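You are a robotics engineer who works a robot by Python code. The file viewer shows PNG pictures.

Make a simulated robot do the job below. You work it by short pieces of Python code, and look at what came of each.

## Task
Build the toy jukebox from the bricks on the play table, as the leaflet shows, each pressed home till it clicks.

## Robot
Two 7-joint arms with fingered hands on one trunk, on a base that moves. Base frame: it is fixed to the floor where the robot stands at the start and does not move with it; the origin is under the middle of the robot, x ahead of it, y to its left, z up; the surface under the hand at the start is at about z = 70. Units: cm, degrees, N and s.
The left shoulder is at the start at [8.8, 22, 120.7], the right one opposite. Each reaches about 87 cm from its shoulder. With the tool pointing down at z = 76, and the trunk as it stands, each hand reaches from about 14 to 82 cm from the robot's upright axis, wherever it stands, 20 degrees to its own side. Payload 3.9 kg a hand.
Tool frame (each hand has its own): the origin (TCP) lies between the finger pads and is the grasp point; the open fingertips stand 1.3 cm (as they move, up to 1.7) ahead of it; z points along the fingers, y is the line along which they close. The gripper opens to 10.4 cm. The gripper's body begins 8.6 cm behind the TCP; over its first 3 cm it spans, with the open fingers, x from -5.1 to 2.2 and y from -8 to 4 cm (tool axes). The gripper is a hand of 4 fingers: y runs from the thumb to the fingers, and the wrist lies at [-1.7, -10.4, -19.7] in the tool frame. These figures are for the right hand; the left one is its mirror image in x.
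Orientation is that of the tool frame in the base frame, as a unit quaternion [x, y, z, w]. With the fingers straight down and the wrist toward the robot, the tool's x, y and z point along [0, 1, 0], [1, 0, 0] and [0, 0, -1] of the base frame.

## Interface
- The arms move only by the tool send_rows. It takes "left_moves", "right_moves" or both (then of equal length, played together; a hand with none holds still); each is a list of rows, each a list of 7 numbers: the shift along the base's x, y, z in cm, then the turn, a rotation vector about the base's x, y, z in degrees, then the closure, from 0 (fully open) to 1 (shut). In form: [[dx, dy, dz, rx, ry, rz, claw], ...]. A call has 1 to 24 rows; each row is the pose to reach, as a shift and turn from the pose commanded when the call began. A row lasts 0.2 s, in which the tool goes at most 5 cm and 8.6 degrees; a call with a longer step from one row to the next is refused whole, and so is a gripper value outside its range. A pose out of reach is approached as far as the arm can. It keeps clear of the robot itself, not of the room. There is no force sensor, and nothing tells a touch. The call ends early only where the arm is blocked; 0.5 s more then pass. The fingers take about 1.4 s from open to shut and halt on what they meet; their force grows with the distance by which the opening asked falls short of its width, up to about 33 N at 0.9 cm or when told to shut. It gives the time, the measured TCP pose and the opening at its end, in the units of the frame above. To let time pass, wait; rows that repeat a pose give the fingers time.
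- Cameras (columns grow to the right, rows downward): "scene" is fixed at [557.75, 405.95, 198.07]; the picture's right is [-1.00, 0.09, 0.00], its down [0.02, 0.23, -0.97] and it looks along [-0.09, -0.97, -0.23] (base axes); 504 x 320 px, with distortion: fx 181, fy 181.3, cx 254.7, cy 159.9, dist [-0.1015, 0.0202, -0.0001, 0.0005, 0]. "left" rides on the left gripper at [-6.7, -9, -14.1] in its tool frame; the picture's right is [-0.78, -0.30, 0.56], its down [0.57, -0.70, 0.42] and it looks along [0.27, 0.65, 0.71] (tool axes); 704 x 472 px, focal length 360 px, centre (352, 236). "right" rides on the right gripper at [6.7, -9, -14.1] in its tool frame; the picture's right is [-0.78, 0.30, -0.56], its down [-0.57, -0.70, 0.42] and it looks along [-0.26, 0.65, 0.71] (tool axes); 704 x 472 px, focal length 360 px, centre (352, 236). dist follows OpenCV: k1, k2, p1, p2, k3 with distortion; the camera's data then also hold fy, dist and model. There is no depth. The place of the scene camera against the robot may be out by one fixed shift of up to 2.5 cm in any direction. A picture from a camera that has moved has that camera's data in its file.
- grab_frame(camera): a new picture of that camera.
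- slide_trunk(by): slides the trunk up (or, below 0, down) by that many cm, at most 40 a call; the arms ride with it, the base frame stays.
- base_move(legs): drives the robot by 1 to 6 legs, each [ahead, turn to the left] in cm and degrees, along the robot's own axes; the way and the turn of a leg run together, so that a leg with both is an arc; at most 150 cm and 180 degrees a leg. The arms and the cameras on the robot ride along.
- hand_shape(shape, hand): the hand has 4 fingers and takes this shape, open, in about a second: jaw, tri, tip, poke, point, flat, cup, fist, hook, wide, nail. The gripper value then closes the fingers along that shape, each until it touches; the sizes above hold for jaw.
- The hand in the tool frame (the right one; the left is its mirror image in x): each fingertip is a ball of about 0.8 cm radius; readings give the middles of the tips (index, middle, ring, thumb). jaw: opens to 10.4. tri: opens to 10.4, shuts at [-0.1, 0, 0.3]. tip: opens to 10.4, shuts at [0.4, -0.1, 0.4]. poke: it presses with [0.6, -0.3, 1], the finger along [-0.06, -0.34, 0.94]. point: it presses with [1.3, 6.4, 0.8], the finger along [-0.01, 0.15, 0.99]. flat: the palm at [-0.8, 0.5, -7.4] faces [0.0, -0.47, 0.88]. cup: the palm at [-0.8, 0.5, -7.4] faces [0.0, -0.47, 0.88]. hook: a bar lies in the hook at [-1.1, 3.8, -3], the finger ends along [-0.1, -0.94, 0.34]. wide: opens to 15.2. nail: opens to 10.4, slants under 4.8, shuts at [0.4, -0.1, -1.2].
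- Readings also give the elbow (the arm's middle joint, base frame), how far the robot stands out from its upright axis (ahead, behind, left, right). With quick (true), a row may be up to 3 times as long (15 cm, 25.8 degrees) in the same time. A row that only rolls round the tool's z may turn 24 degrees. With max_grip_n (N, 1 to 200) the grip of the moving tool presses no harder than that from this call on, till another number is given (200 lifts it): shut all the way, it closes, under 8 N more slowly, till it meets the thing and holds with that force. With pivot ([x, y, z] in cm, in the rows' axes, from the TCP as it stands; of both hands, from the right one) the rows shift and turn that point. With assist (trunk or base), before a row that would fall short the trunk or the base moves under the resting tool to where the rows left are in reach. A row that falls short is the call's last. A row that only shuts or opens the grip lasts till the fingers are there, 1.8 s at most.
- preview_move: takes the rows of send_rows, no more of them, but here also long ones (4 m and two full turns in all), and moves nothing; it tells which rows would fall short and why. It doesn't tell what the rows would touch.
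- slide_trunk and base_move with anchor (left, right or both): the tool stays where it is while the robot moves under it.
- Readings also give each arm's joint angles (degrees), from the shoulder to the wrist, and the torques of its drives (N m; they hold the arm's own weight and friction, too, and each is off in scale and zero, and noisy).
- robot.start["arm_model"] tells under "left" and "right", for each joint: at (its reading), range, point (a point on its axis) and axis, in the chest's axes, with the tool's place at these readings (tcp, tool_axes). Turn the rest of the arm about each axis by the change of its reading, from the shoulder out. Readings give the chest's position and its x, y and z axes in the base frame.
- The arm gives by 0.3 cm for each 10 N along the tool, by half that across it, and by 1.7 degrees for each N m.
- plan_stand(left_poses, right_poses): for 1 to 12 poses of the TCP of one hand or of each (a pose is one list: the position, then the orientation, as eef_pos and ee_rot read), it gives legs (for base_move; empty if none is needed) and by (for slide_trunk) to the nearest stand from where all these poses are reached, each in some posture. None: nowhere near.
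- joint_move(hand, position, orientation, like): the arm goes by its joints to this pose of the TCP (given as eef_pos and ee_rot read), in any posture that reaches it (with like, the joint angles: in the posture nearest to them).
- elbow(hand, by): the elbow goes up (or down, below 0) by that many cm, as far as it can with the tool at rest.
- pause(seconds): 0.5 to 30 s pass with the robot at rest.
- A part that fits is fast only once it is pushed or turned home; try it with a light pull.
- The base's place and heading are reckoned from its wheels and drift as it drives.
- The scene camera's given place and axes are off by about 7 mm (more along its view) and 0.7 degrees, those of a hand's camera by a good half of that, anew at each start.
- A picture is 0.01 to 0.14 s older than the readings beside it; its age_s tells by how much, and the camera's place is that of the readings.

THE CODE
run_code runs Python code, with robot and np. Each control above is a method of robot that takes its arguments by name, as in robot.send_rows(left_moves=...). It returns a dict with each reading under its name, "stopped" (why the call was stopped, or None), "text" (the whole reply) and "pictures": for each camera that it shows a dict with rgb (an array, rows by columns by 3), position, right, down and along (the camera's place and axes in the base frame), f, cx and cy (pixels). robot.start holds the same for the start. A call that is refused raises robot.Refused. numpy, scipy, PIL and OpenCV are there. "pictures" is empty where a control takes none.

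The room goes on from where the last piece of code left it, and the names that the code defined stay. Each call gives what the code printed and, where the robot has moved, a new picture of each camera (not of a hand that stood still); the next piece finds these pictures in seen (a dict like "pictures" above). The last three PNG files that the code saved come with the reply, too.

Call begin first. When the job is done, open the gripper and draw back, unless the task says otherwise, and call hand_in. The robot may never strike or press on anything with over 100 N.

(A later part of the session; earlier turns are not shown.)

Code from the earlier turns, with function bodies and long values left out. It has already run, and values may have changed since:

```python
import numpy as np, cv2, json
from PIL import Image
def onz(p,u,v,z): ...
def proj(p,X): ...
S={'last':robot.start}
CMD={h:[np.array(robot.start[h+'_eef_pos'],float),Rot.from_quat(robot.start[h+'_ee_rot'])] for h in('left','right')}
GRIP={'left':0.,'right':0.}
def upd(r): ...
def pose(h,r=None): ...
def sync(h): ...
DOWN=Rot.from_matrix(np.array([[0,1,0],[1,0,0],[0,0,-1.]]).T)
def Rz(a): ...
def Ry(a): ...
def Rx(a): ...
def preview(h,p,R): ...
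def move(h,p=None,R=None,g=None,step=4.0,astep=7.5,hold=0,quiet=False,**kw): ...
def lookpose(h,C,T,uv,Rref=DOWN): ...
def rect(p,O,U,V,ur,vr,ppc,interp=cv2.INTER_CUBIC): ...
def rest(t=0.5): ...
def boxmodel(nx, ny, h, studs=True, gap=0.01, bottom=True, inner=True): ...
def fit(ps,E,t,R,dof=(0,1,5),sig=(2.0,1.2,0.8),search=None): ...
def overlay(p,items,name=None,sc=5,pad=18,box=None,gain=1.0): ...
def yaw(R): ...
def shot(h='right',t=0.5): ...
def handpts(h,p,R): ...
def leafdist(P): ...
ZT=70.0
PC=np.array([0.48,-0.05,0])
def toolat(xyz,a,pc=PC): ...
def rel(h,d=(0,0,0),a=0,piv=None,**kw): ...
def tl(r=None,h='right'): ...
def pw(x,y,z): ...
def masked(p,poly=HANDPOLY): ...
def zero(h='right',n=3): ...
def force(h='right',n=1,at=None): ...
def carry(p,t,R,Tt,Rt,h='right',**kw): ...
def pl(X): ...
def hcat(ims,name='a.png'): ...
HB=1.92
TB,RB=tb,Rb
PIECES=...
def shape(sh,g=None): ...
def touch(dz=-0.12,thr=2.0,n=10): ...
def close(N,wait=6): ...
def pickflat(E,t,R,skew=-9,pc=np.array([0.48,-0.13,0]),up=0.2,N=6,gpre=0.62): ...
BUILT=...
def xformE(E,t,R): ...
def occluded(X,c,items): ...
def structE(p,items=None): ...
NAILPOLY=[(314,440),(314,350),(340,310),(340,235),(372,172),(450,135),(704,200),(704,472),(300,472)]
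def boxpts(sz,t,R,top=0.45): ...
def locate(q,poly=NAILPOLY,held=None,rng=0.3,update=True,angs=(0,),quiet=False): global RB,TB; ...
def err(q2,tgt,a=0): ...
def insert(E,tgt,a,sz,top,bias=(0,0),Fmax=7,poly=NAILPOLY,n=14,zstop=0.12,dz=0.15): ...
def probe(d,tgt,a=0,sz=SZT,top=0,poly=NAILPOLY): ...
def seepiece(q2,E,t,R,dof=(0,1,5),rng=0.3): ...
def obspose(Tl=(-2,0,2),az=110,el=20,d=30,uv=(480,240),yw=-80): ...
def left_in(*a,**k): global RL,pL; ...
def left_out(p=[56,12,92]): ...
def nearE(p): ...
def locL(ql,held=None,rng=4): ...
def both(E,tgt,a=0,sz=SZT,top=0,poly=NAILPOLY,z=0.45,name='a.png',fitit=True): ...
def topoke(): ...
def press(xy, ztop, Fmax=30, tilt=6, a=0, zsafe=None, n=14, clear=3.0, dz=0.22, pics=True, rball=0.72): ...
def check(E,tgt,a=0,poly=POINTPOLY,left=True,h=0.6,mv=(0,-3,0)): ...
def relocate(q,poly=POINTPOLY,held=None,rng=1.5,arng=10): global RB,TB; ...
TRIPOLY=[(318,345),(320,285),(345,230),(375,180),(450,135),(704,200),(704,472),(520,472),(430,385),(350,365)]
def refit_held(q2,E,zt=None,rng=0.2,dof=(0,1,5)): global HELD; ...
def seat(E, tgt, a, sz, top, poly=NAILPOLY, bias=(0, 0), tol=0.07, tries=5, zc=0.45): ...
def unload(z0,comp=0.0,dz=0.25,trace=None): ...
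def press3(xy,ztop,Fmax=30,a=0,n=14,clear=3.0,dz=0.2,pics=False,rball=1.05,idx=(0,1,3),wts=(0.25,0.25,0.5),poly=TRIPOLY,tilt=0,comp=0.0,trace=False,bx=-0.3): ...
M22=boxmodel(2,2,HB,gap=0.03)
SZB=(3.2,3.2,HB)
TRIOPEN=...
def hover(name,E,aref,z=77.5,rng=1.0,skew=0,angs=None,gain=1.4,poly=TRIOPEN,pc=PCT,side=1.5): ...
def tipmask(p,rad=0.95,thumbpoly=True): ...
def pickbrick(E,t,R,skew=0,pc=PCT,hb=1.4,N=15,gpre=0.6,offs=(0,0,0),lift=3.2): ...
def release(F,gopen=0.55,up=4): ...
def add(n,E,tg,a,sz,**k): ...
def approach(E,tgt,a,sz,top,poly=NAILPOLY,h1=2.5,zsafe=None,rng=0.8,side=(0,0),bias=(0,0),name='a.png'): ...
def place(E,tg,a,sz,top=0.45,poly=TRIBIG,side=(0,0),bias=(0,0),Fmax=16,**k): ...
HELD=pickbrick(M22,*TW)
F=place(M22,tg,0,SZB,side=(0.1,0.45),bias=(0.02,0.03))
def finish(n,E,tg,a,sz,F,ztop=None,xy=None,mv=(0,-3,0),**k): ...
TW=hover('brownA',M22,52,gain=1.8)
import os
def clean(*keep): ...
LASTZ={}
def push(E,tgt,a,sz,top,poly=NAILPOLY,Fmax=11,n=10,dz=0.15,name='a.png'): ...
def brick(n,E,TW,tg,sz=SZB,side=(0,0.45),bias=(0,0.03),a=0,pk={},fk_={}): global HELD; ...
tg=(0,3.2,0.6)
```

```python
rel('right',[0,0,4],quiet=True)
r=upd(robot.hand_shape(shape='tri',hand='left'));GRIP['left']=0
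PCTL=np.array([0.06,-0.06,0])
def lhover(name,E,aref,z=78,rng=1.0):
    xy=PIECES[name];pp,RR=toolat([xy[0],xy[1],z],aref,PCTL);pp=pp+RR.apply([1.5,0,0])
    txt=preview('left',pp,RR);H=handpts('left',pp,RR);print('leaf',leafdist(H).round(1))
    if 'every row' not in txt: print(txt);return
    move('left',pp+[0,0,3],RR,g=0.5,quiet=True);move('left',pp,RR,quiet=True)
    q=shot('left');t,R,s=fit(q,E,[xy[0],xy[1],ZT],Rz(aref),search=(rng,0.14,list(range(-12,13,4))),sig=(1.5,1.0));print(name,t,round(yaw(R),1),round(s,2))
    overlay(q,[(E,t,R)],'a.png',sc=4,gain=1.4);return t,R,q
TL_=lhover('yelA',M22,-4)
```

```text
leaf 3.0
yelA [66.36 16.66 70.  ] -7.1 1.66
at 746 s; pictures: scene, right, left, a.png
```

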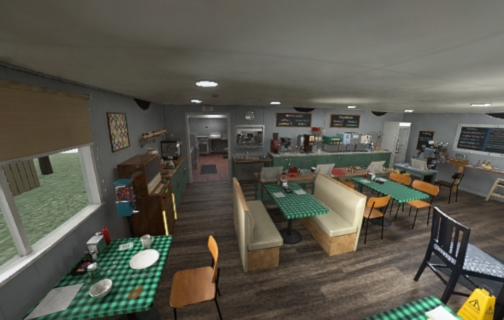

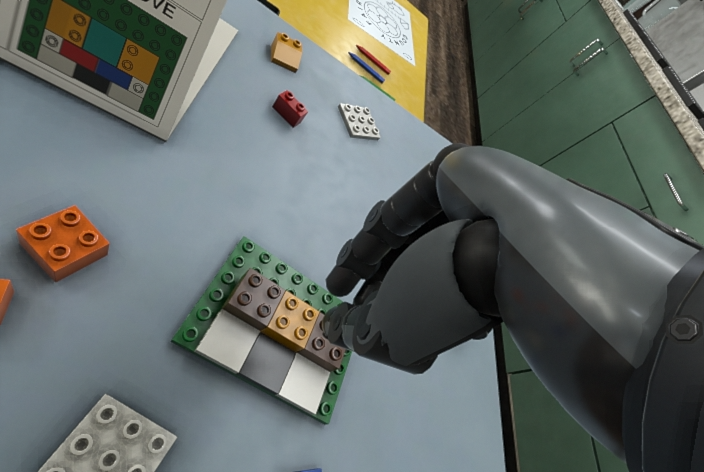

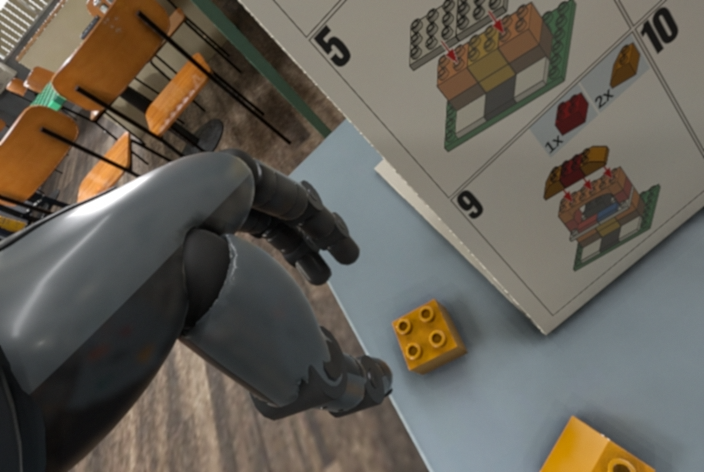

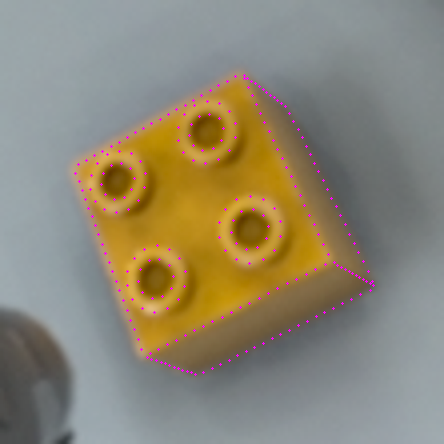

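```python
def lpick(E,t,R,q,roll=0,hb=1.2,N=12,skew=0,pc=PCTL,offs=(0,0,0)):
    RR=Rz(yaw(R)+skew)*Rx(roll)*DOWN;off=q['ftool'][0]-CMD['left'][0]
    pp=t+R.apply(offs)+[0,0,hb]-RR.apply(pc+[0,0,0.37])
    move('left',pp-off+[0,0,4],RR,quiet=True,step=2);move('left',pp-off+[0,0,0.4],RR,quiet=True,step=1.3)
    q=shot('left');t,R,s=fit(q,E,t,R,search=(0.3,0.1,[0]),sig=(1.5,1.0));print(t,round(yaw(R),1),round(s,2))
    pp=t+R.apply(offs)+[0,0,hb]-RR.apply(pc+[0,0,0.37])
    move('left',CMD['left'][0]+pp-q['ftool'][0],RR,quiet=True,hold=1)
    move('left',g=0.6,hold=2,quiet=True);move('left',g=1.0,max_grip_n=N,quiet=True);rest(1.2);print(tl(h='left'))
    z=pose('left')[0][2];rel('left',[0,0,3],step=1,quiet=True);return z
def ldrop(xy,da,z,gopen=0.5):
    RR=Rz(da)*CMD['left'][1];pp=np.array([xy[0],xy[1],z+4])
    txt=preview('left',pp,RR)
    if 'every row' not in txt: print(txt);return
    move('left',[pp[0],pp[1],max(pp[2],CMD['left'][0][2])],RR,step=3,quiet=True)
    rest(0.5);off=pose('left')[0]-CMD['left'][0]
    move('left',pp-off+[0,0,-3.6],RR,step=1.2,quiet=True);zero('left',2)
    for k in range(9):
        rel('left',[0,0,-0.13],quiet=True,hold=1);F=force('left');print('%.2f:%.1f'%(pose('left')[0][2],F[2]),end=' ')
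        if F[2]>2.2: break
    print();move('left',g=gopen,hold=3,quiet=True);rel('left',[0,0,5],step=1.5,quiet=True)
t,R,q=TL_;print(onz(q,546,335,70))
z=lpick(M22,t,R,q,roll=-8)
rel('left',[-2,1.5,3],quiet=True)
ldrop((49,-14),15,z)
q=shot('left');t,R,s=fit(q,M22,[49,-14,ZT],Rz(8),search=(0.9,0.15,[-5,0,5]),sig=(1.5,1.0));print(t,yaw(R),s);PIECES['yelA']=t[:2]
```

```text
[63.11 11.14 70.  ]
[66.58 16.62 70.  ] -7.2 1.37
z 71.57 cmd 71.77 op 2.63 idx [-0.9, 2.02, 0.45] th [-0.02, -2.27, 0.38] tq [7.26, 11.12, 4.34, 4.58, -0.47, 0.42, -0.02]
71.61:0.5 71.56:0.9 71.57:2.5 
[ 48.81 -14.43  70.  ] 8.729195693905355 1.531627964364836
at 766 s; pictures: scene, left
```

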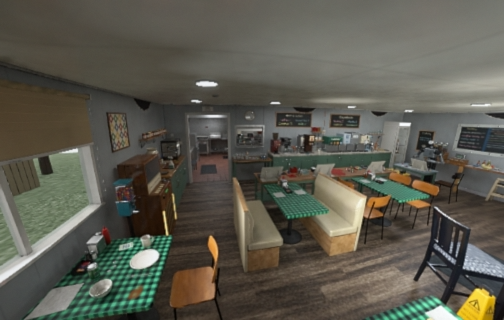

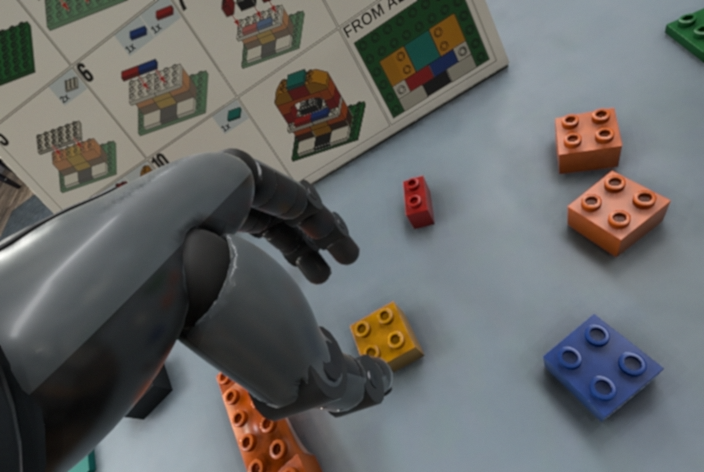

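```python
rel('left',[0,0,6],quiet=True);move('left',[58,14,95],Rz(-20)*DOWN,quiet=True)
ZSAFE=81
move('right',g=0.5,quiet=True,hold=2)
TW=hover('orB',M22,68)
```

```text
orB [ 56.39 -30.45  70.  ] 66.1 1.71 [8.5, 52.8, -39.8, 125.5, 49.7, -54.7, -9.6]
at 774 s; pictures: scene, right, left, a.png
```

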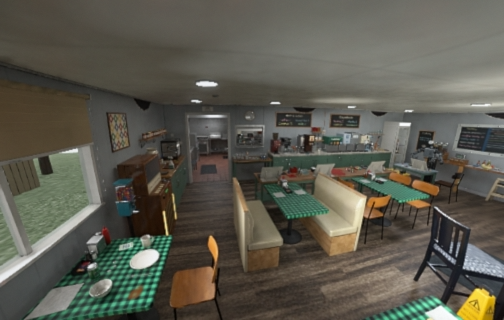

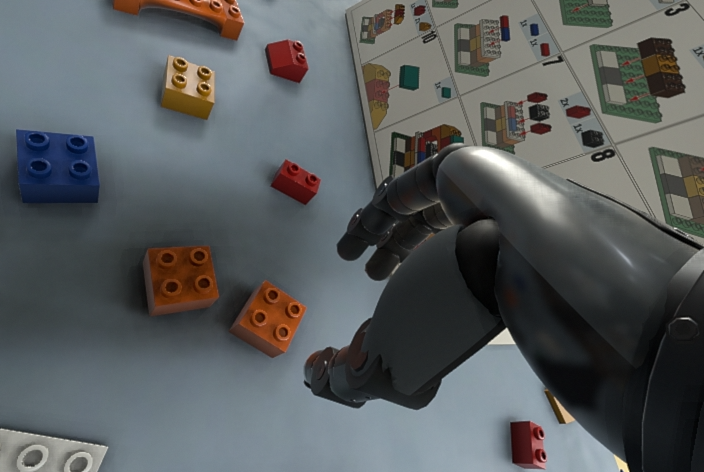

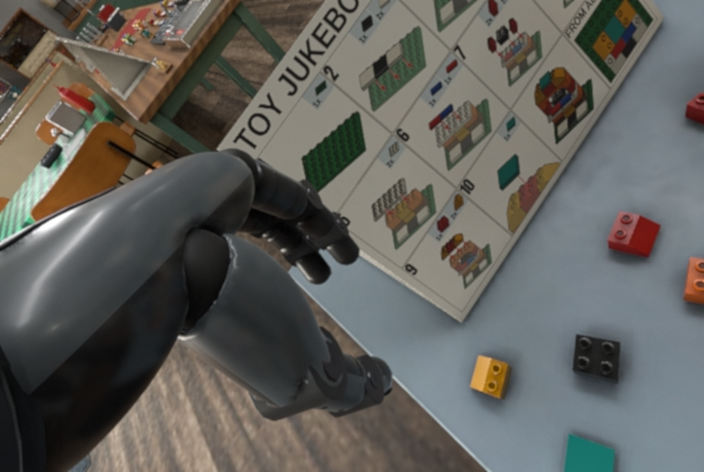

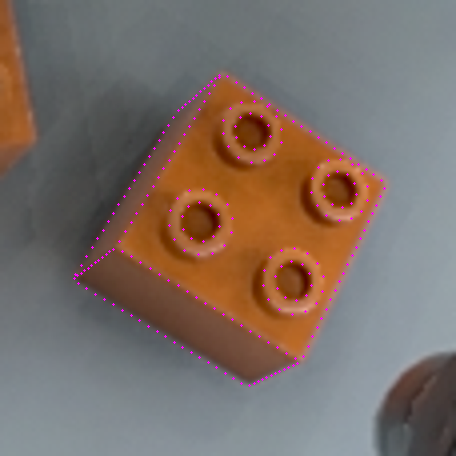

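```python
def check(E,tgt,a=0,poly=TRIPOLY,left=False,h=0.6,mv=(0,-3,0),sz=None,name='a.png'):
    if mv is not None: rel('right',RB.apply(np.array(mv,float)),quiet=True)
    q2=locate(shot(),poly,rng=0.5,quiet=True);t0=pw(*tgt);R0_=RB*Rz(a);out=[]
    Ev=E[~occluded(xformE(E,np.array(tgt),Rz(a))[:,:3],pl(q2['position']),BUILT)]
    best=max([fit(q2,Ev,t0+[0,0,z],R0_,dof=(2,),sig=(0.8,)) for z in(0,0.2,0.4)],key=lambda r:r[2]);z1=best[0][2]-t0[2]
    b3=max([fit(q2,Ev,t0+[0,0,z],RB*Ry(ty)*Rz(a),dof=(2,3,4),sig=(0.8,)) for z,ty in((0,0),(0.15,5),(0.15,-5))],key=lambda r:r[2])
    ex,ey=np.abs(E[:,0]).max(),np.abs(E[:,1]).max()
    cs=[(b3[1].apply(Rz(-a).apply([sx*1.,sy*1.,0])*[ex,ey,0])+b3[0]-t0)[2] for sx,sy in((-1,1),(-1,-1),(1,1),(1,-1))]
    print('over home %.2f (%.2f); corners FL FR BL BR'%(z1,best[2]),np.array(cs),'(%.2f) struct %.2f'%(b3[2],q2['score']),'plate',TB[:2],round(yaw(RB),1))
    ur=proj(q2,t0+[0,0,h]);qq=q2.copy();qq['mask']=None;w=int(max(ex,ey)*22+25)
    out.append(overlay(qq,[(Ev,t0,R0_)],sc=5*60/w,box=(max(0,int(ur[0]-w-10)),int(ur[1]-w),int(ur[0]+w),int(ur[1]+w)),gain=1.5))
    if left:
        ql2=locL(shot('left',0));ul=proj(ql2,t0+[0,0,h]);Ev=E[~occluded(xformE(E,np.array(tgt),Rz(a))[:,:3],pl(ql2['position']),BUILT)]
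        out.append(overlay(ql2,[(Ev,t0,R0_)],sc=6,box=(int(ul[0]-45),int(ul[1]-40),int(ul[0]+45),int(ul[1]+50)),gain=1.5))
    hcat(out,name);return z1,np.array(cs)
def finish(n,E,tg,a,sz,F,ztop=None,xy=None,mv=(0,-3,0),auto=True,**k):
    release(F,up=3.5)
    if S['last']['right_shape']!='tri': rel('right',[0,0,1.5],quiet=True);shape('tri',0.96)
    else: move('right',g=0.96,quiet=True,hold=2,max_grip_n=200)
    add(n,E,tg,a,sz);zt=ztop or tg[2]+sz[2]+0.45
    kk=dict(rball=0.85,bx=-0.35);kk.update(k)
    press3(xy or tg[:2],zt,**kk)
    z1,cs=check(E,tg,a,mv=mv,h=sz[2]*0.6,name='c.png')
    if auto and z1>0.06:
        dx=-0.75 if cs[:2].mean()>cs[2:].mean() else 0.7
        press3((tg[0]+dx,tg[1]),zt,rball=0.8,bx=0,idx=(0,1),wts=(0.5,0.5),Fmax=26) if dx<0 else press3((tg[0]+0.1,tg[1]),zt,rball=0.85,bx=0)
        check(E,tg,a,mv=mv,h=sz[2]*0.6,name='c.png')
Z2=0.6+HB
ok=brick('orR',M22,TW,(0,-3.2,Z2),side=(0,0),bias=(0,0),pk=dict(hb=1.25,N=20))
```

```text
in tool pos [-0.05  0.11  2.35] rot(hand axes fwd,left,up) [ 0.22 -0.22 -0.06] 1.48
before pos [-0.1   0.08  1.57] rot(hand axes fwd,left,up) [ 0.28 -0.16 -0.19] 1.43
closed 2.34 [0.85, 1.94, 0.37] [-0.01, -2.3, 0.33]
gripped pos [-0.21 -0.26  1.57] rot(hand axes fwd,left,up) [ 0.28 -0.17  2.75] 1.42
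lifted pos [-0.22 -0.26  1.57] rot(hand axes fwd,left,up) [ 0.28 -0.17  2.45] 1.63 2.34
6dof   pos [-0.27 -0.19  1.58] rot(hand axes fwd,left,up) [-1.37 -1.45  2.56] 1.7
  plate d [0.08 0.01 0.09] -0.06 score 1.71 held pos [-0.18 -0.25  1.57] rot(hand axes fwd,left,up) [ 0.28 -0.16  1.77] 1.75
err [-0.1  -0.16  2.72] [-0.47  0.25 -0.75] [-22.7, 39.7, -20.1, 129.9, -1.5, -67.0, 50.8]
err [0.06 0.1  1.19] [ 0.08 -0.22 -0.21] 1.71
err [ 0.07 -0.06  0.83] [ 0.02 -0.17  0.28] 1.73
err [-0.04  0.04  0.88] [-0.    0.26 -0.23] 1.73
touch: pred [-0.04  0.09  0.34] seen [0.02 0.08 0.34] yaw 0.2 F 3.7 sc 1.73/1.69
touch: pred [0.06 0.07 0.44] seen [0.15 0.04 0.44] yaw 1.4 F 2.2 sc 1.73/1.76
touch: pred [-0.06  0.1   0.33] seen [0.05 0.08 0.33] yaw 0.4 F 3.5 sc 1.74/1.66
touch: pred [ 0.06 -0.07  0.45] seen [ 0.13 -0.07  0.45] yaw -0.3 F 2.2 sc 1.73/1.76
touch: pred [-0.03  0.08  0.34] seen [0.04 0.06 0.34] yaw 0.6 F 3.3 sc 1.73/1.70
7N (-0.02,+0.11,0.30) z0.20 | 8N (-0.01,+0.10,0.27) z0.19 | 9N (-0.03,+0.08,0.20) z0.19 | 10N (-0.02,+0.06,0.01) z0.02 | 11N (-0.02,+0.04,-0.01) z0.02 | 13N (-0.03,+0.04,-0.06) z0.02 | 16N (-0.03,+0.03,-0.07) z0.02 | 17N (-0.02,+0.04,-0.11) z0.02 | op 2.36
0N z+0.45 (-0.4,-0.0) | 0N z+0.18 (-0.4,-0.0) | 2N z+0.07 (-0.4,-0.0) | 5N z+0.04 (-0.4,-0.0) | 9N z+0.02 (-0.3,+0.0) | 11N z+0.02 (-0.4,+0.0) | 15N z+0.01 (-0.3,-0.0) | 20N z+0.00 (-0.2,-0.0) | 24N z+0.00 (-0.2,-0.0) | 27N z-0.03 (-0.2,+0.0) | 31N z-0.04 (-0.1,-0.0) | tips [[0.82, 0.87, 0.42], [-1.2, 1.07, 0.29], [-0.03, -1.07, 0.27]] plate moved [0.01 0.11]
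over home 0.00 (1.69); corners FL FR BL BR [0.02 0.05 0.05 0.07] (1.70) struct 1.70 plate [ 57.96 -46.03] -6.8
at 839 s; pictures: scene, right, c.png
```

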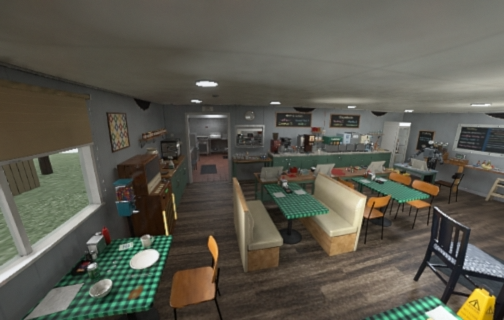

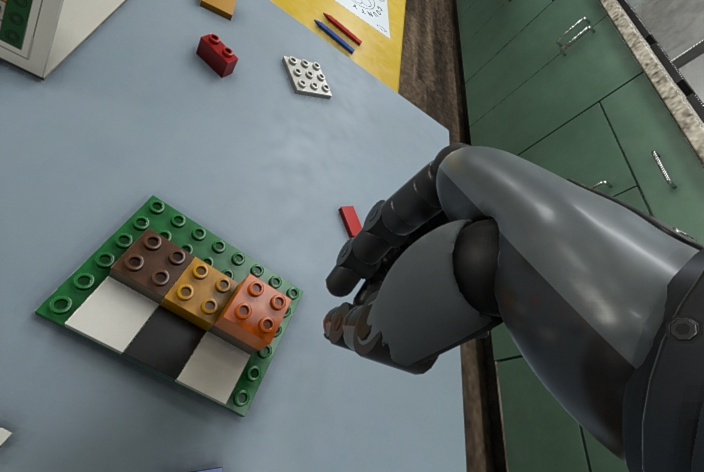

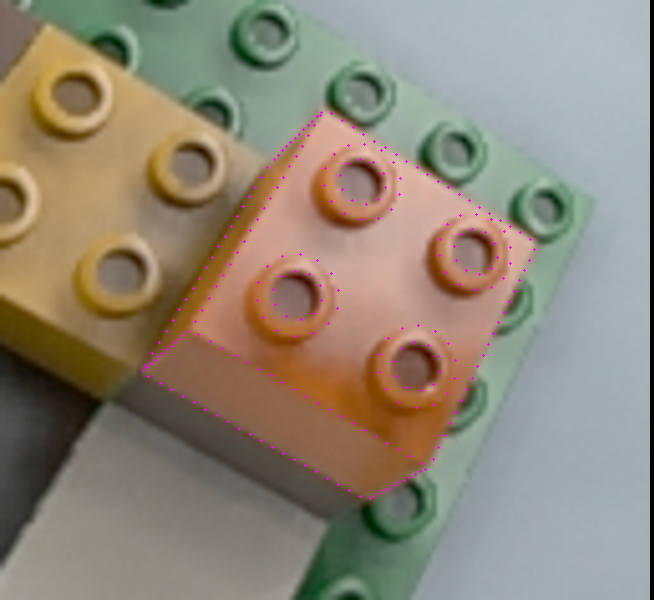

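```python
def seat(E,tgt,a,sz,top,poly=NAILPOLY,bias=(0,0),tol=0.085,tries=6,zc=0.45):
    tgt=np.array(tgt,float);bias=np.array(bias);zero('right',2)
    def look(t=0):
        q2=locate(shot(t=t),poly,(*HELD[:2],sz,top),rng=0.2,quiet=True);return (q2,)+err(q2,tgt,a)
    q2,e,ea,t,R=look()
    for tr in range(tries):
        F=np.zeros(3)
        for k in range(10):
            d=np.zeros(3)
            if e[2]>zc+0.1: d[:2]=-(e[:2]-bias)*0.6
            d[2]=-np.clip(e[2]-zc,0.12,0.25)
            rel('right',RB.apply(d),quiet=True,hold=2);F=force();q2,e,ea,t,R=look()
            if F[2]>2.2 or e[2]<zc-0.25: break
        tp,Rp,s=seepiece(q2,E,t,R,rng=0.14);ed=pl(tp)-tgt;ya=yaw((RB*Rz(a)).inv()*Rp)
        print('touch: pred',e,'seen',ed[:2],'yaw %.1f F %.1f sc %.2f/%.2f'%(ya,F[2],q2['score'],s))
        em=(e[:2]+ed[:2])/2
        if np.linalg.norm(em)<tol or tr==tries-1: break
        rel('right',[0,0,0.35+F[2]*0.04],quiet=True,hold=1);q2,e,ea,t,R=look();t,R=refit_held(q2,E)
        carry(q2,t,R,pw(*(tgt+[bias[0],bias[1],zc+0.25])),RB*Rz(a),quiet=True,hold=2);q2,e,ea,t,R=look()
    return q2,em,F
def getbrick(n,name,aref,tg,E=M22,minsc=1.45,hk={},**k):
    if S['last']['right_shape']!='tri': shape('tri',0.5)
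    else: move('right',g=0.5,quiet=True,hold=2)
    global TW
    TW=hover(name,E,aref,**hk)
    if TW is None: return
    t,R=TW;q=masked(PICS_last(),TRIOPEN)
    return brick(n,E,TW,tg,**k)
move('right',g=0.5,quiet=True,hold=2)
TW=hover('yelA',M22,9)
```

```text
yelA [ 48.74 -14.38  70.  ] 9.1 1.61 [-0.3, 12.6, -65.8, 115.8, -28.2, -87.2, 61.2]
at 845 s; pictures: scene, right, a.png
```

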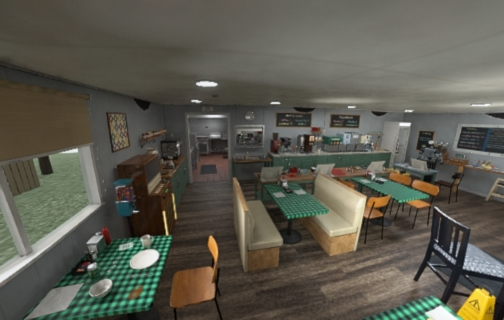

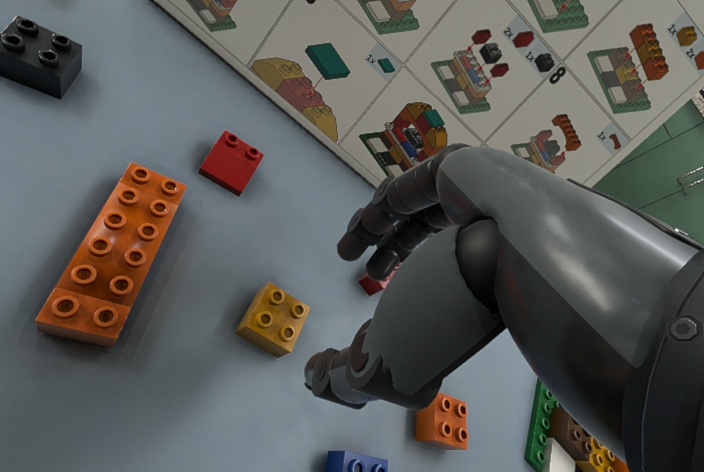

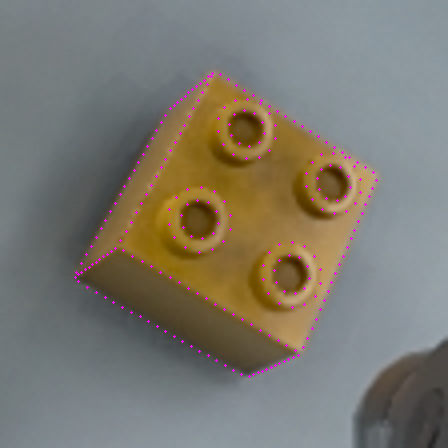

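```python
ok=brick('yel2',M22,TW,(0,0,Z2),side=(0,0.45),bias=(0,0.02),pk=dict(hb=1.25,N=15))
if ok is True:
    move('right',g=0.5,quiet=True,hold=2)
    PIECES['orA']=np.array([51.3,-28.4])
    TW=hover('orA',M22,12,angs=list(range(-24,25,4)))
```

```text
in tool pos [-0.17 -0.13  2.15] rot(hand axes fwd,left,up) [ 0.38 -0.02  0.39] 1.53
before pos [-0.05  0.19  1.68] rot(hand axes fwd,left,up) [ 0.3  -0.04  0.44] 1.68
closed 2.83 [0.93, 2.18, 0.45] [0.0, -2.1, 0.21]
gripped pos [-0.12  0.16  1.68] rot(hand axes fwd,left,up) [ 0.3  -0.04  1.09] 1.71
lifted pos [-0.11  0.16  1.68] rot(hand axes fwd,left,up) [ 0.3  -0.04  1.21] 1.9 2.83
6dof   pos [-0.13  0.1   1.6 ] rot(hand axes fwd,left,up) [-1.02  0.33  0.68] 1.92
  plate d [-0.07  0.06  0.08] -0.01 score 1.56 held pos [-0.09  0.14  1.68] rot(hand axes fwd,left,up) [ 0.3  -0.04  1.26] 1.58
err [0.12 0.37 2.83] [-0.22  0.16 -0.14] [-19.6, 36.5, -24.3, 129.6, -5.4, -70.4, 52.1]
err [-0.07  0.47  1.2 ] [-0.18  0.16 -0.14] 1.57
err [-0.04  0.02  0.74] [ 0.11 -0.19  0.26] 1.65
touch: pred [-0.02  0.12  0.25] seen [-0.07  0.12] yaw -0.2 F 3.8 sc 1.57/1.68
held pos [-0.09  0.06  1.68] rot(hand axes fwd,left,up) [ 0.3  -0.04  0.53] 1.66
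touch: pred [-0.07  0.03  0.25] seen [-0.06  0.  ] yaw 0.2 F 4.0 sc 1.64/1.64
8N (-0.05,+0.02,0.21) z0.19 | 9N (-0.06,+0.03,0.20) z0.22 | 12N (-0.05,+0.03,0.17) z0.20 | 15N (-0.02,+0.04,0.14) z0.19 | 17N (-0.01,+0.05,0.11) z0.22 | op 2.93
4N z+0.46 (-0.3,+0.1) | 6N z+0.46 (-0.2,+0.1) | 10N z+0.45 (-0.2,+0.2) | 14N z+0.42 (-0.3,+0.1) | 16N z+0.41 (-0.2,+0.1) | 20N z+0.40 (-0.2,+0.1) | 24N z+0.45 (-0.2,+0.1) | 29N z+0.41 (-0.2,+0.1) | 31N z+0.37 (-0.2,+0.2) | tips [[0.71, 0.78, 0.43], [-1.07, 1.07, 0.43], [-0.01, -1.16, 0.15]] plate moved [0.03 0.06]
over home 0.01 (1.50); corners FL FR BL BR [0.05 0.08 0.12 0.15] (1.52) struct 1.65 plate [ 57.95 -46.06] -6.8
orA [ 51.12 -28.92  70.  ] 19.1 1.56 [-12.6, 32.2, -48.6, 131.8, -16.3, -74.1, 49.3]
at 900 s; pictures: scene, right, c.png, a.png
```

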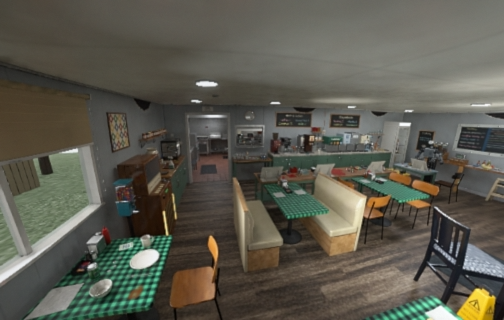

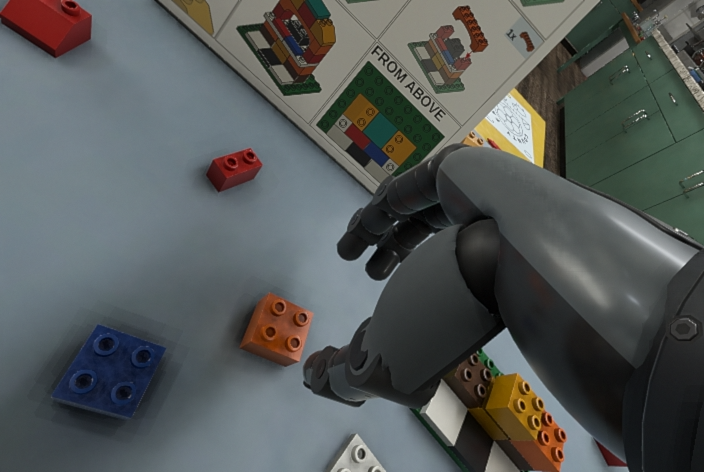

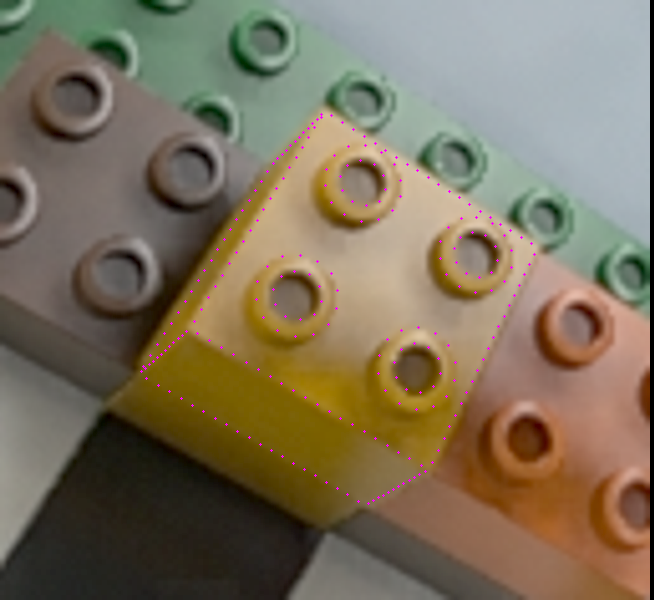

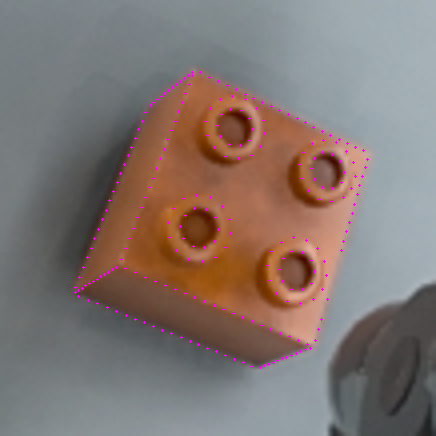

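```python
ok=brick('orL',M22,TW,(0,3.2,Z2),side=(0,0.45),bias=(0,0.02),pk=dict(hb=1.25,N=20))
```

```text
in tool pos [-0.    0.04  2.21] rot(hand axes fwd,left,up) [ 0.28 -0.38 -0.06] 1.56
before pos [0.01 0.1  1.61] rot(hand axes fwd,left,up) [ 0.31 -0.36  0.05] 1.68
closed 2.58 [0.96, 2.1, 0.42] [-0.07, -2.07, 0.3]
gripped pos [-0.03  0.02  1.61] rot(hand axes fwd,left,up) [ 0.33 -0.34 -0.2 ] 1.65
lifted pos [-0.03  0.02  1.61] rot(hand axes fwd,left,up) [ 0.33 -0.34 -0.22] 1.76 2.58
6dof   pos [-0.1   0.09  1.66] rot(hand axes fwd,left,up) [-1.23 -0.91 -0.31] 1.78
  plate d [ 0.16 -0.05 -0.15] 0.42 score 1.52 held pos [0.03 0.01 1.61] rot(hand axes fwd,left,up) [ 0.34 -0.34 -0.95] 1.78
err [-0.32  0.79  3.15] [-0.2   0.19 -1.34] [-15.5, 34.5, -29.4, 128.6, -7.9, -73.6, 53.4]
err [0.24 0.19 0.79] [ 0.01 -0.05  0.41] 1.57
err [-0.03 -0.02  0.87] [-0.1  -0.05  0.36] 1.58
touch: pred [0.07 0.05 0.24] seen [ 0.09 -0.01] yaw 0.7 F 3.8 sc 1.56/1.80
5N (+0.07,+0.04,0.24) z0.32 | 8N (+0.08,+0.05,0.20) z0.29 | 9N (+0.08,+0.06,0.16) z0.26 | 12N (+0.08,+0.08,0.09) z0.18 | 11N (+0.06,+0.08,0.06) z0.13 | 11N (+0.07,+0.07,-0.09) z-0.02 | 14N (+0.07,+0.07,-0.13) z-0.01 | 17N (+0.08,+0.06,-0.17) z-0.01 | op 2.59
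-1N z+0.33 (-0.2,+0.0) | 1N z+0.17 (-0.3,+0.0) | 1N z+0.01 (-0.3,-0.0) | 5N z-0.05 (-0.3,+0.1) | 7N z-0.04 (-0.3,+0.1) | 8N z-0.08 (-0.2,+0.0) | 13N z-0.03 (-0.2,+0.1) | 18N z-0.07 (-0.2,+0.1) | 21N z-0.10 (-0.2,+0.1) | 25N z-0.10 (-0.2,+0.1) | 28N z-0.11 (-0.2,+0.1) | 31N z-0.08 (-0.2,+0.1) | tips [[0.81, 0.85, 0.39], [-1.11, 0.98, 0.41], [0.06, -1.1, 0.33]] plate moved [-0.08  0.12]
over home -0.04 (1.65); corners FL FR BL BR [-0.03  0.   -0.04 -0.  ] (1.67) struct 1.61 plate [ 57.93 -46.18] -6.0
at 946 s; pictures: scene, right, c.png
```

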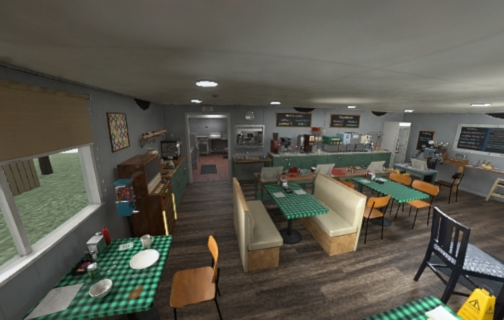

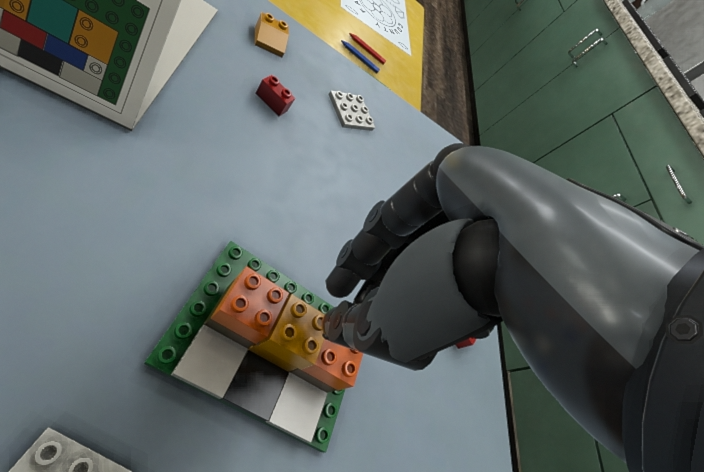

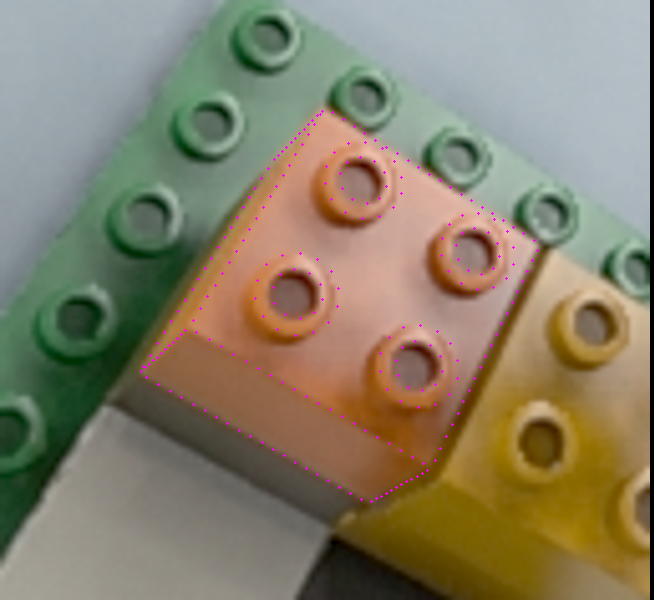

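```python
def inspect(Cl,Tl,uv=(200,250),yw=0,name='a.png',go=True,half=None):
    p,R=lookpose('right',pw(*Cl),pw(*Tl),uv,RB*Rz(yw)*DOWN);H=handpts('right',p,R)
    tips=R.apply(np.array(S['last']['right_fingertips']))+p
    P=np.vstack([H,tips]);L=RB.inv().apply(P-TB);top=max(b['t'][2]+b['size'][2] for b in BUILT)+0.45
    d=np.linalg.norm(np.maximum(np.abs(L-[0,0,top/2])-[4.8,6.4,top/2],0),axis=1).min()
    txt=preview('right',p,R);print(p,'z',R.apply([0,0,1]),'minz %.1f model %.1f leaf %.1f'%(P[:,2].min(),d,leafdist(H)),txt[:150].split('\n')[0])
    if not go or 'every row' not in txt or P[:,2].min()<73.5 or d<2: return
    zs=max(ZSAFE+1,p[2]+1,CMD['right'][0][2]);rel('right',[0,0,zs-CMD['right'][0][2]],quiet=True)
    move('right',[p[0],p[1],zs],R,quiet=True);move('right',p,R,quiet=True,step=2)
    q=shot();upright(q,pw(*Tl),name,half or 7.5);return q
def upright(q,T,name,half=7.5,px=1100,ar=0.65,gain=1.5):
    n=T-q['position'];n/=np.linalg.norm(n);U=np.cross(n,[0,0,1]);U/=np.linalg.norm(U);V=np.cross(U,n)
    im=rect(q,T,U,V,(-half,half),(-half*ar,half*ar),px/2/half);im=(255*(im/255.)**(1/gain)).astype(np.uint8)
    if name: Image.fromarray(im).save(name)
    return im
for yw in(0,-30,-60):
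    for uv in((200,250),(180,330)): inspect((-19,0,10),(-1.6,0,3),uv,yw,go=False)
```

```text
[ 53.96 -53.16  75.13] z [ 0.65 -0.1  -0.76] minz 72.5 model 0.6 leaf 24.5 every row is in reach
[ 55.26 -51.95  78.2 ] z [ 0.78 -0.05 -0.62] minz 74.7 model 1.4 leaf 24.3 every row is in reach
[ 52.91 -53.05  72.51] z [ 0.67  0.07 -0.74] minz 68.5 model 0.5 leaf 25.6 every row is in reach
[ 54.01 -53.24  75.44] z [ 0.81  0.06 -0.59] minz 70.3 model 0.5 leaf 24.9 every row is in reach
[ 52.01 -51.81  69.96] z [ 0.72  0.23 -0.65] minz 65.3 model 0.0 leaf 24.4 right hand would fall short: row 8 (row 8: joint 7 at its end (1 is at the shoulder); short by 0.8 cm and 4.0 degrees; another posture of the arm reac
[ 52.72 -53.09  72.22] z [ 0.85  0.15 -0.5 ] minz 66.6 model 0.1 leaf 24.3 right hand would fall short: row 8, 9 (row 8: joint 7 at its end (1 is at the shoulder); short by 0.5 cm and 3.0 degrees; another posture of the arm r
at 946 s; pictures: scene
```

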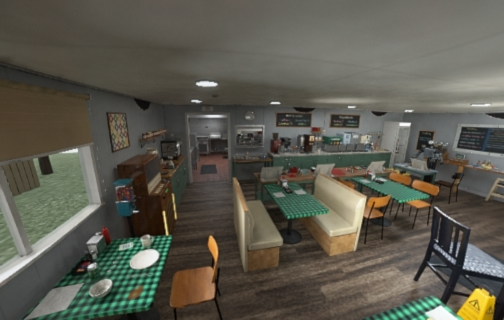

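```python
q=None
for Cl,uv,yw in(((-21,0,10.5),(180,320),25),((-22,0,11),(180,330),10),((-22,0,12),(180,330),0)):
    q=inspect(Cl,(-1.6,0,3),uv,yw)
    if q is not None: break
```

```text
[ 54.02 -50.18  80.37] z [ 0.77 -0.17 -0.61] minz 76.3 model 3.3 leaf 23.3 every row is in reach
at 950 s; pictures: scene, right, a.png
```

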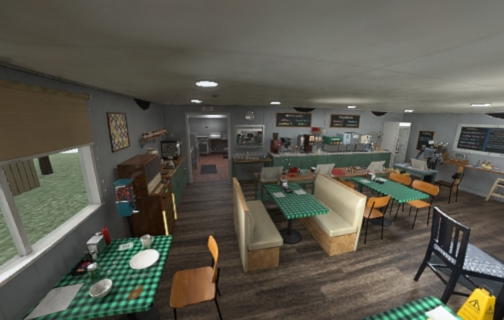

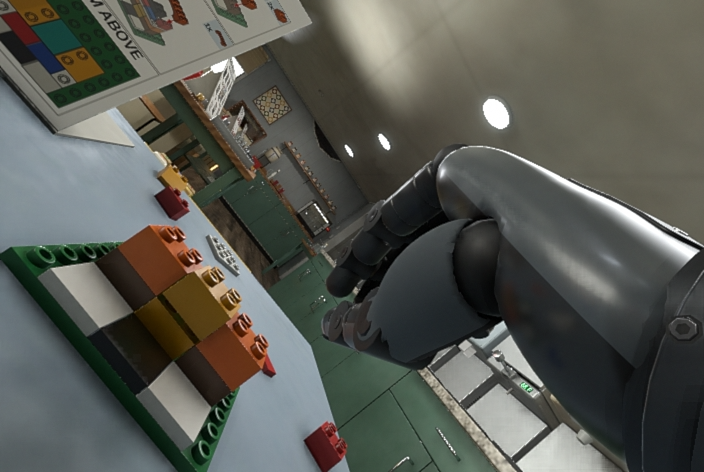

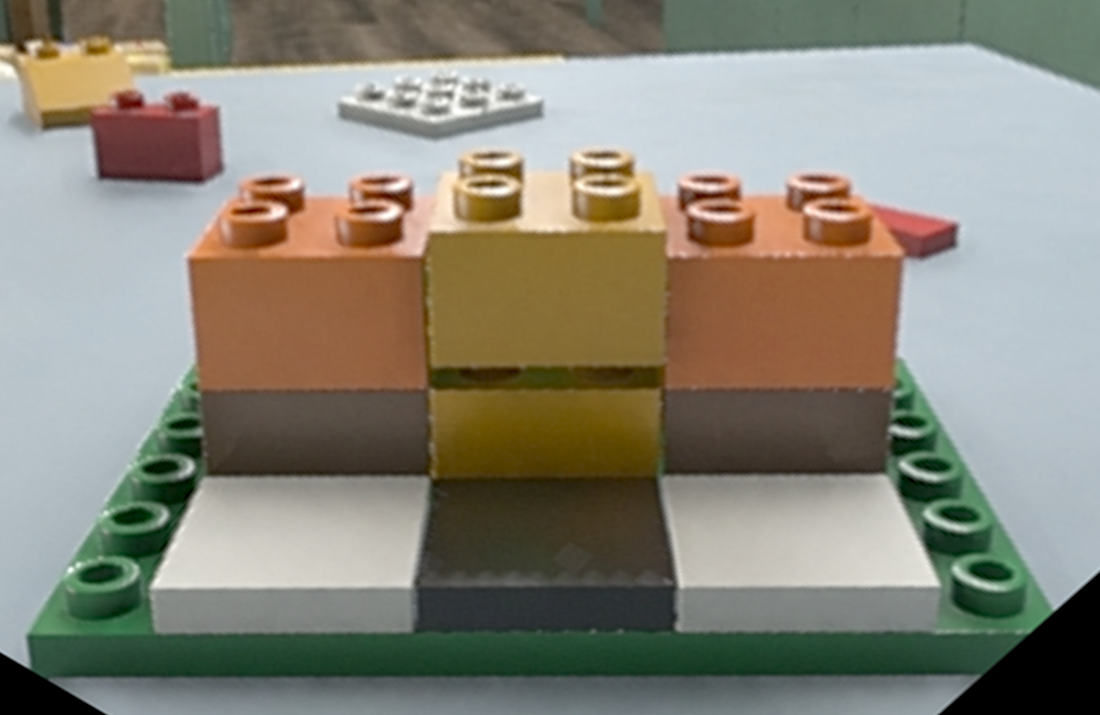

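```python
def ins_front(**k): return inspect((-21,0,10.5),(-1.6,0,3),(180,320),25,**k)
rel('right',[0,0,3],quiet=True)
BUILT[-2]['t']=np.array([0,0,Z2+0.32])
seq=press3((0,0),Z2+HB+0.45,rball=0.85,bx=-0.2,Fmax=45,n=20)
BUILT[-2]['t']=np.array([0,0,Z2])
q=ins_front()
```

```text
1N z+0.40 (-0.3,-0.2) | 2N z+0.37 (-0.3,-0.1) | 6N z+0.39 (-0.2,-0.1) | 10N z+0.38 (-0.2,-0.2) | 14N z+0.35 (-0.2,-0.1) | 16N z+0.34 (-0.2,-0.1) | 21N z+0.36 (-0.2,-0.2) | 24N z+0.31 (-0.1,-0.2) | 25N z+0.36 (-0.2,-0.1) | 27N z+0.27 (-0.1,+0.0) | 29N z+0.23 (-0.2,+0.0) | 25N z-0.13 (-0.1,-0.0) | 28N z-0.11 (-0.1,-0.0) | 32N z-0.14 (-0.1,-0.0) | 36N z-0.17 (-0.1,-0.0) | 39N z-0.15 (-0.1,-0.0) | 41N z-0.29 (-0.4,+0.1) | 44N z-0.31 (-0.4,+0.1) | ['stopped in row 2 (right hand): the arm was blocked; the commanded pose is now the measured one']
STOPPED stopped in row 2 (right hand): the arm was blocked; the commanded pose is now the measured one at [ 58.11 -45.9   75.83]
8N z-0.31 (+0.3,+0.1) | 10N z-0.33 (-0.0,-0.0) | tips [[0.71, 0.69, 0.16], [-1.15, 0.6, 0.19], [-0.05, -0.64, 0.23]] plate moved [0.25 0.14]
[ 54.29 -50.04  80.37] z [ 0.77 -0.15 -0.61] minz 76.3 model 3.3 leaf 23.1 every row is in reach
at 981 s; pictures: scene, right, a.png
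```

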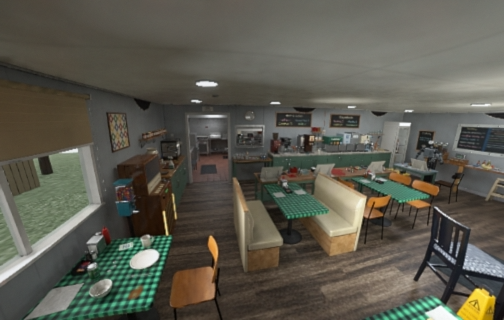

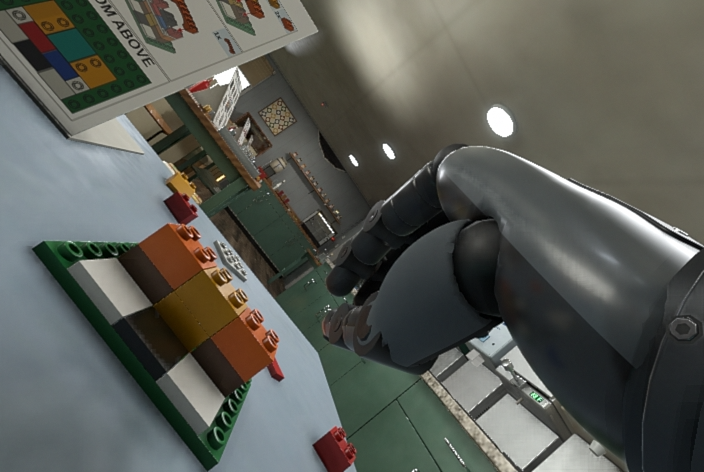

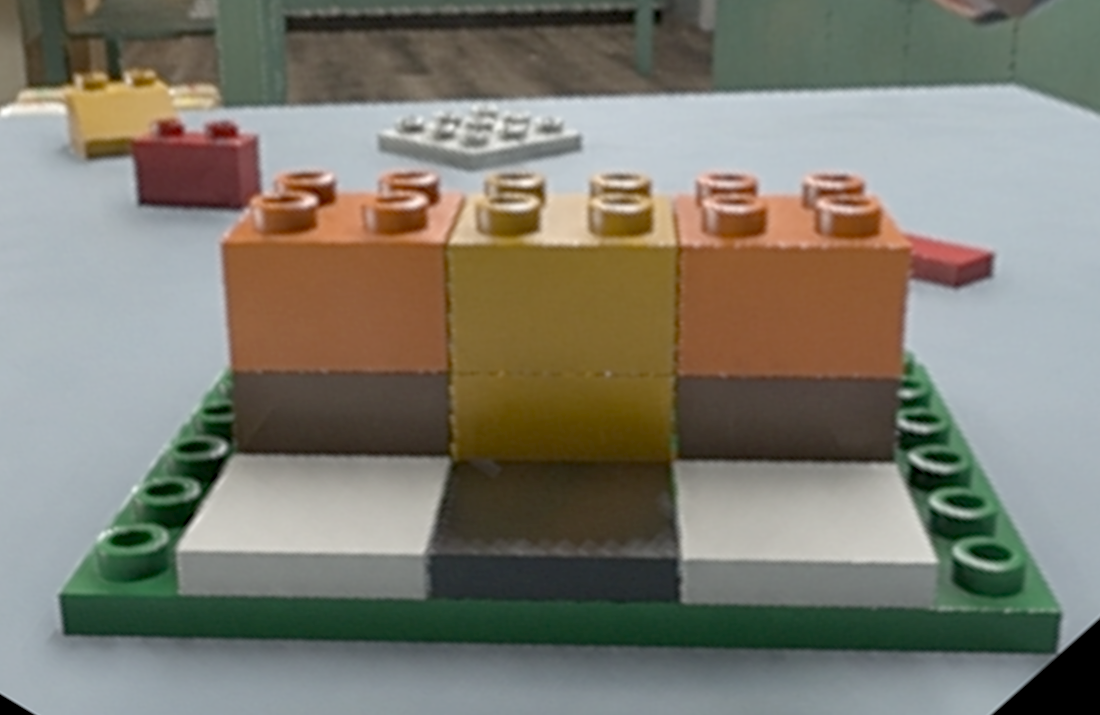

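```python
M33=boxmodel(3,3,0.6,gap=0.03);SZP=(4.8,4.8,0.6)
NAILOPEN=[(308,440),(308,345),(345,325),(347,230),(375,170),(450,135),(704,200),(704,472),(300,472)]
rel('right',[-2,0,4],quiet=True)
move('right',[50,-42,84],Rz(-15)*DOWN,quiet=True)
shape('nail',0.53)
TW=hover('plA',M33,-15,skew=-7,poly=NAILOPEN,pc=PC,z=77,side=2.0)
```

```text
["right hand out of reach, approached as far as the arm can: row 7 (row 7: the arm would meet the robot's body; short by 1.1 cm and 8.0 degrees)"]
STOPPED None at [ 50.27 -43.94  83.59]
nail [[1.02, 3.11, -1.13], [-1.04, -0.3, -4.53], [-3.02, -0.7, -5.44], [0.01, -3.28, -1.28]] 4.83
["right hand out of reach, approached as far as the arm can: row 1 (row 1: the arm would meet the robot's body; short by 1.7 cm and 5.0 degrees)"]
STOPPED None at [ 50.29 -43.92  83.58]
plA [ 46.98 -38.82  70.  ] -10.7 1.77 [-45.3, 12.8, -33.0, 137.1, -35.4, -64.3, 46.6]
at 988 s; pictures: scene, right, a.png
```

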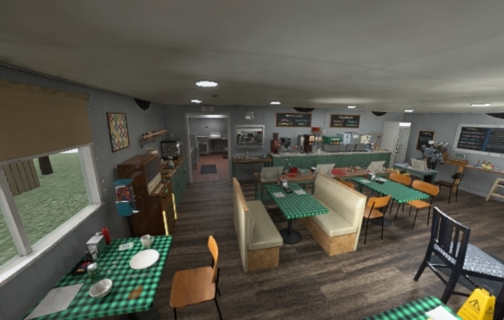

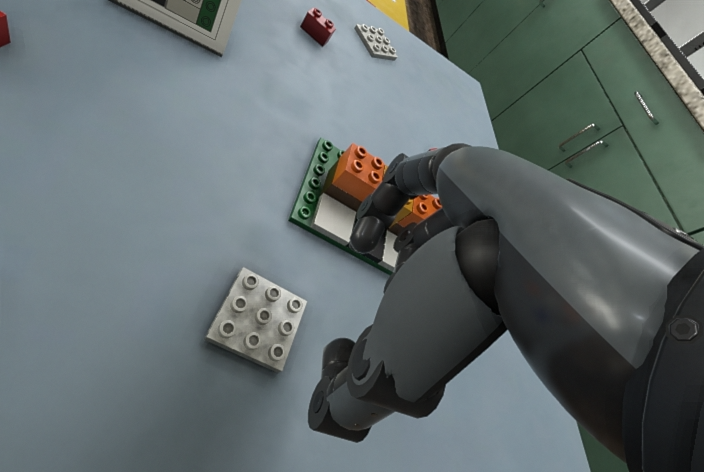

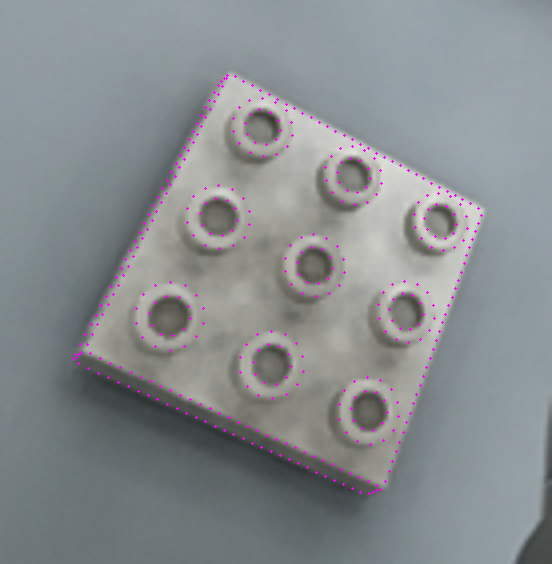

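```python
import sys
_I=sys.modules['inspect']
print(pose('right'))
print(TB,RB)
print(TW)
print([ (b['n'] if 'n' in b else list(b.keys())) for b in BUILT] if isinstance(BUILT,list) else BUILT.keys())
```

```text
(array([ 46.51, -41.21,  76.9 ]), Rotation.from_matrix(array([[ 0.26,  0.97,  0.  ],
                            [ 0.97, -0.26,  0.  ],
                            [ 0.  ,  0.  , -1.  ]])))
[ 58.12 -45.96  69.97] Rotation.from_matrix(array([[ 1.  ,  0.08,  0.  ],
                            [-0.08,  1.  , -0.  ],
                            [-0.  ,  0.  ,  1.  ]]))
(array([ 46.98, -38.82,  70.  ]), Rotation.from_matrix(array([[ 0.98,  0.18,  0.  ],
                            [-0.18,  0.98, -0.  ],
                            [-0.  ,  0.  ,  1.  ]])))
['base', 'blackT', 'whiteR', 'whiteL', 'brownR', 'yel1', 'brownL', 'orR', 'yel2', 'orL']
at 988 s; pictures: none, as the robot has not moved
```

```python
q=shot('right',0);Image.fromarray(q['rgb']).save('a.png')
```

```text
at 988 s; pictures: a.png
```

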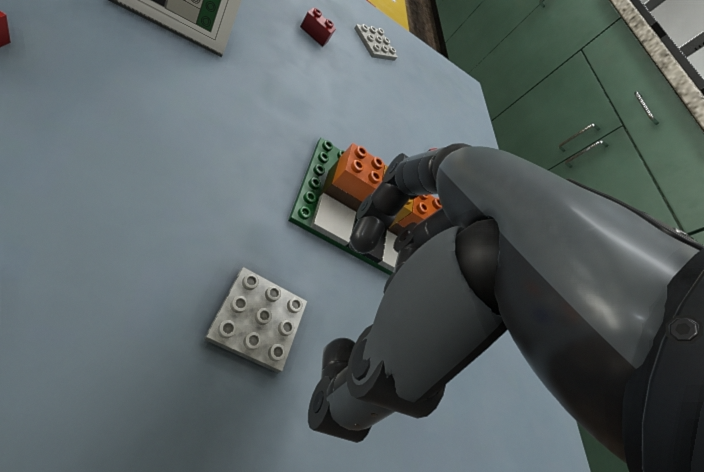

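```python
print(S['last']['right_fingertips'],S['last']['right_opening'],S['last']['right_elbow'],S['last']['right_joint angles'])
sync('right')
rel('right',[0,0,4])
r=upd(robot.elbow(hand='right',by=12));sync('right');print(r['stopped'],r['right_elbow'],r['right_joint angles'],r['right_eef_pos'])
for sk in(-7,):
    pp,RR=toolat([TW[0][0],TW[0][1],70.1],yaw(TW[1])+sk,PC);print(preview('right',pp,RR))
```

```text
[[1.02, 3.11, -1.13], [-1.04, -0.3, -4.53], [-3.02, -0.7, -5.44], [0.01, -3.28, -1.28]] 4.83 [2.95, -50.51, 95.93] [-45.3, 12.8, -33.0, 137.1, -35.4, -64.3, 46.6]
right at [ 46.83 -41.16  80.62] err [ 0.32  0.05 -0.28] rot err [0. 0. 0.] open 4.83 t 989.5
None [4.84, -53.32, 95.39] [-41.8, 18.3, -35.1, 143.6, -33.6, -73.1, 48.5] [46.84, -41.19, 80.58]
every row is in reach
right fingertips at the last pose, as now bent (base frame): [[50.1, -39.4, 71.7], [46.3, -40.3, 75.2], [45.3, -42.0, 76.0], [43.7, -38.4, 71.8]]
at 990 s; pictures: scene, right
```

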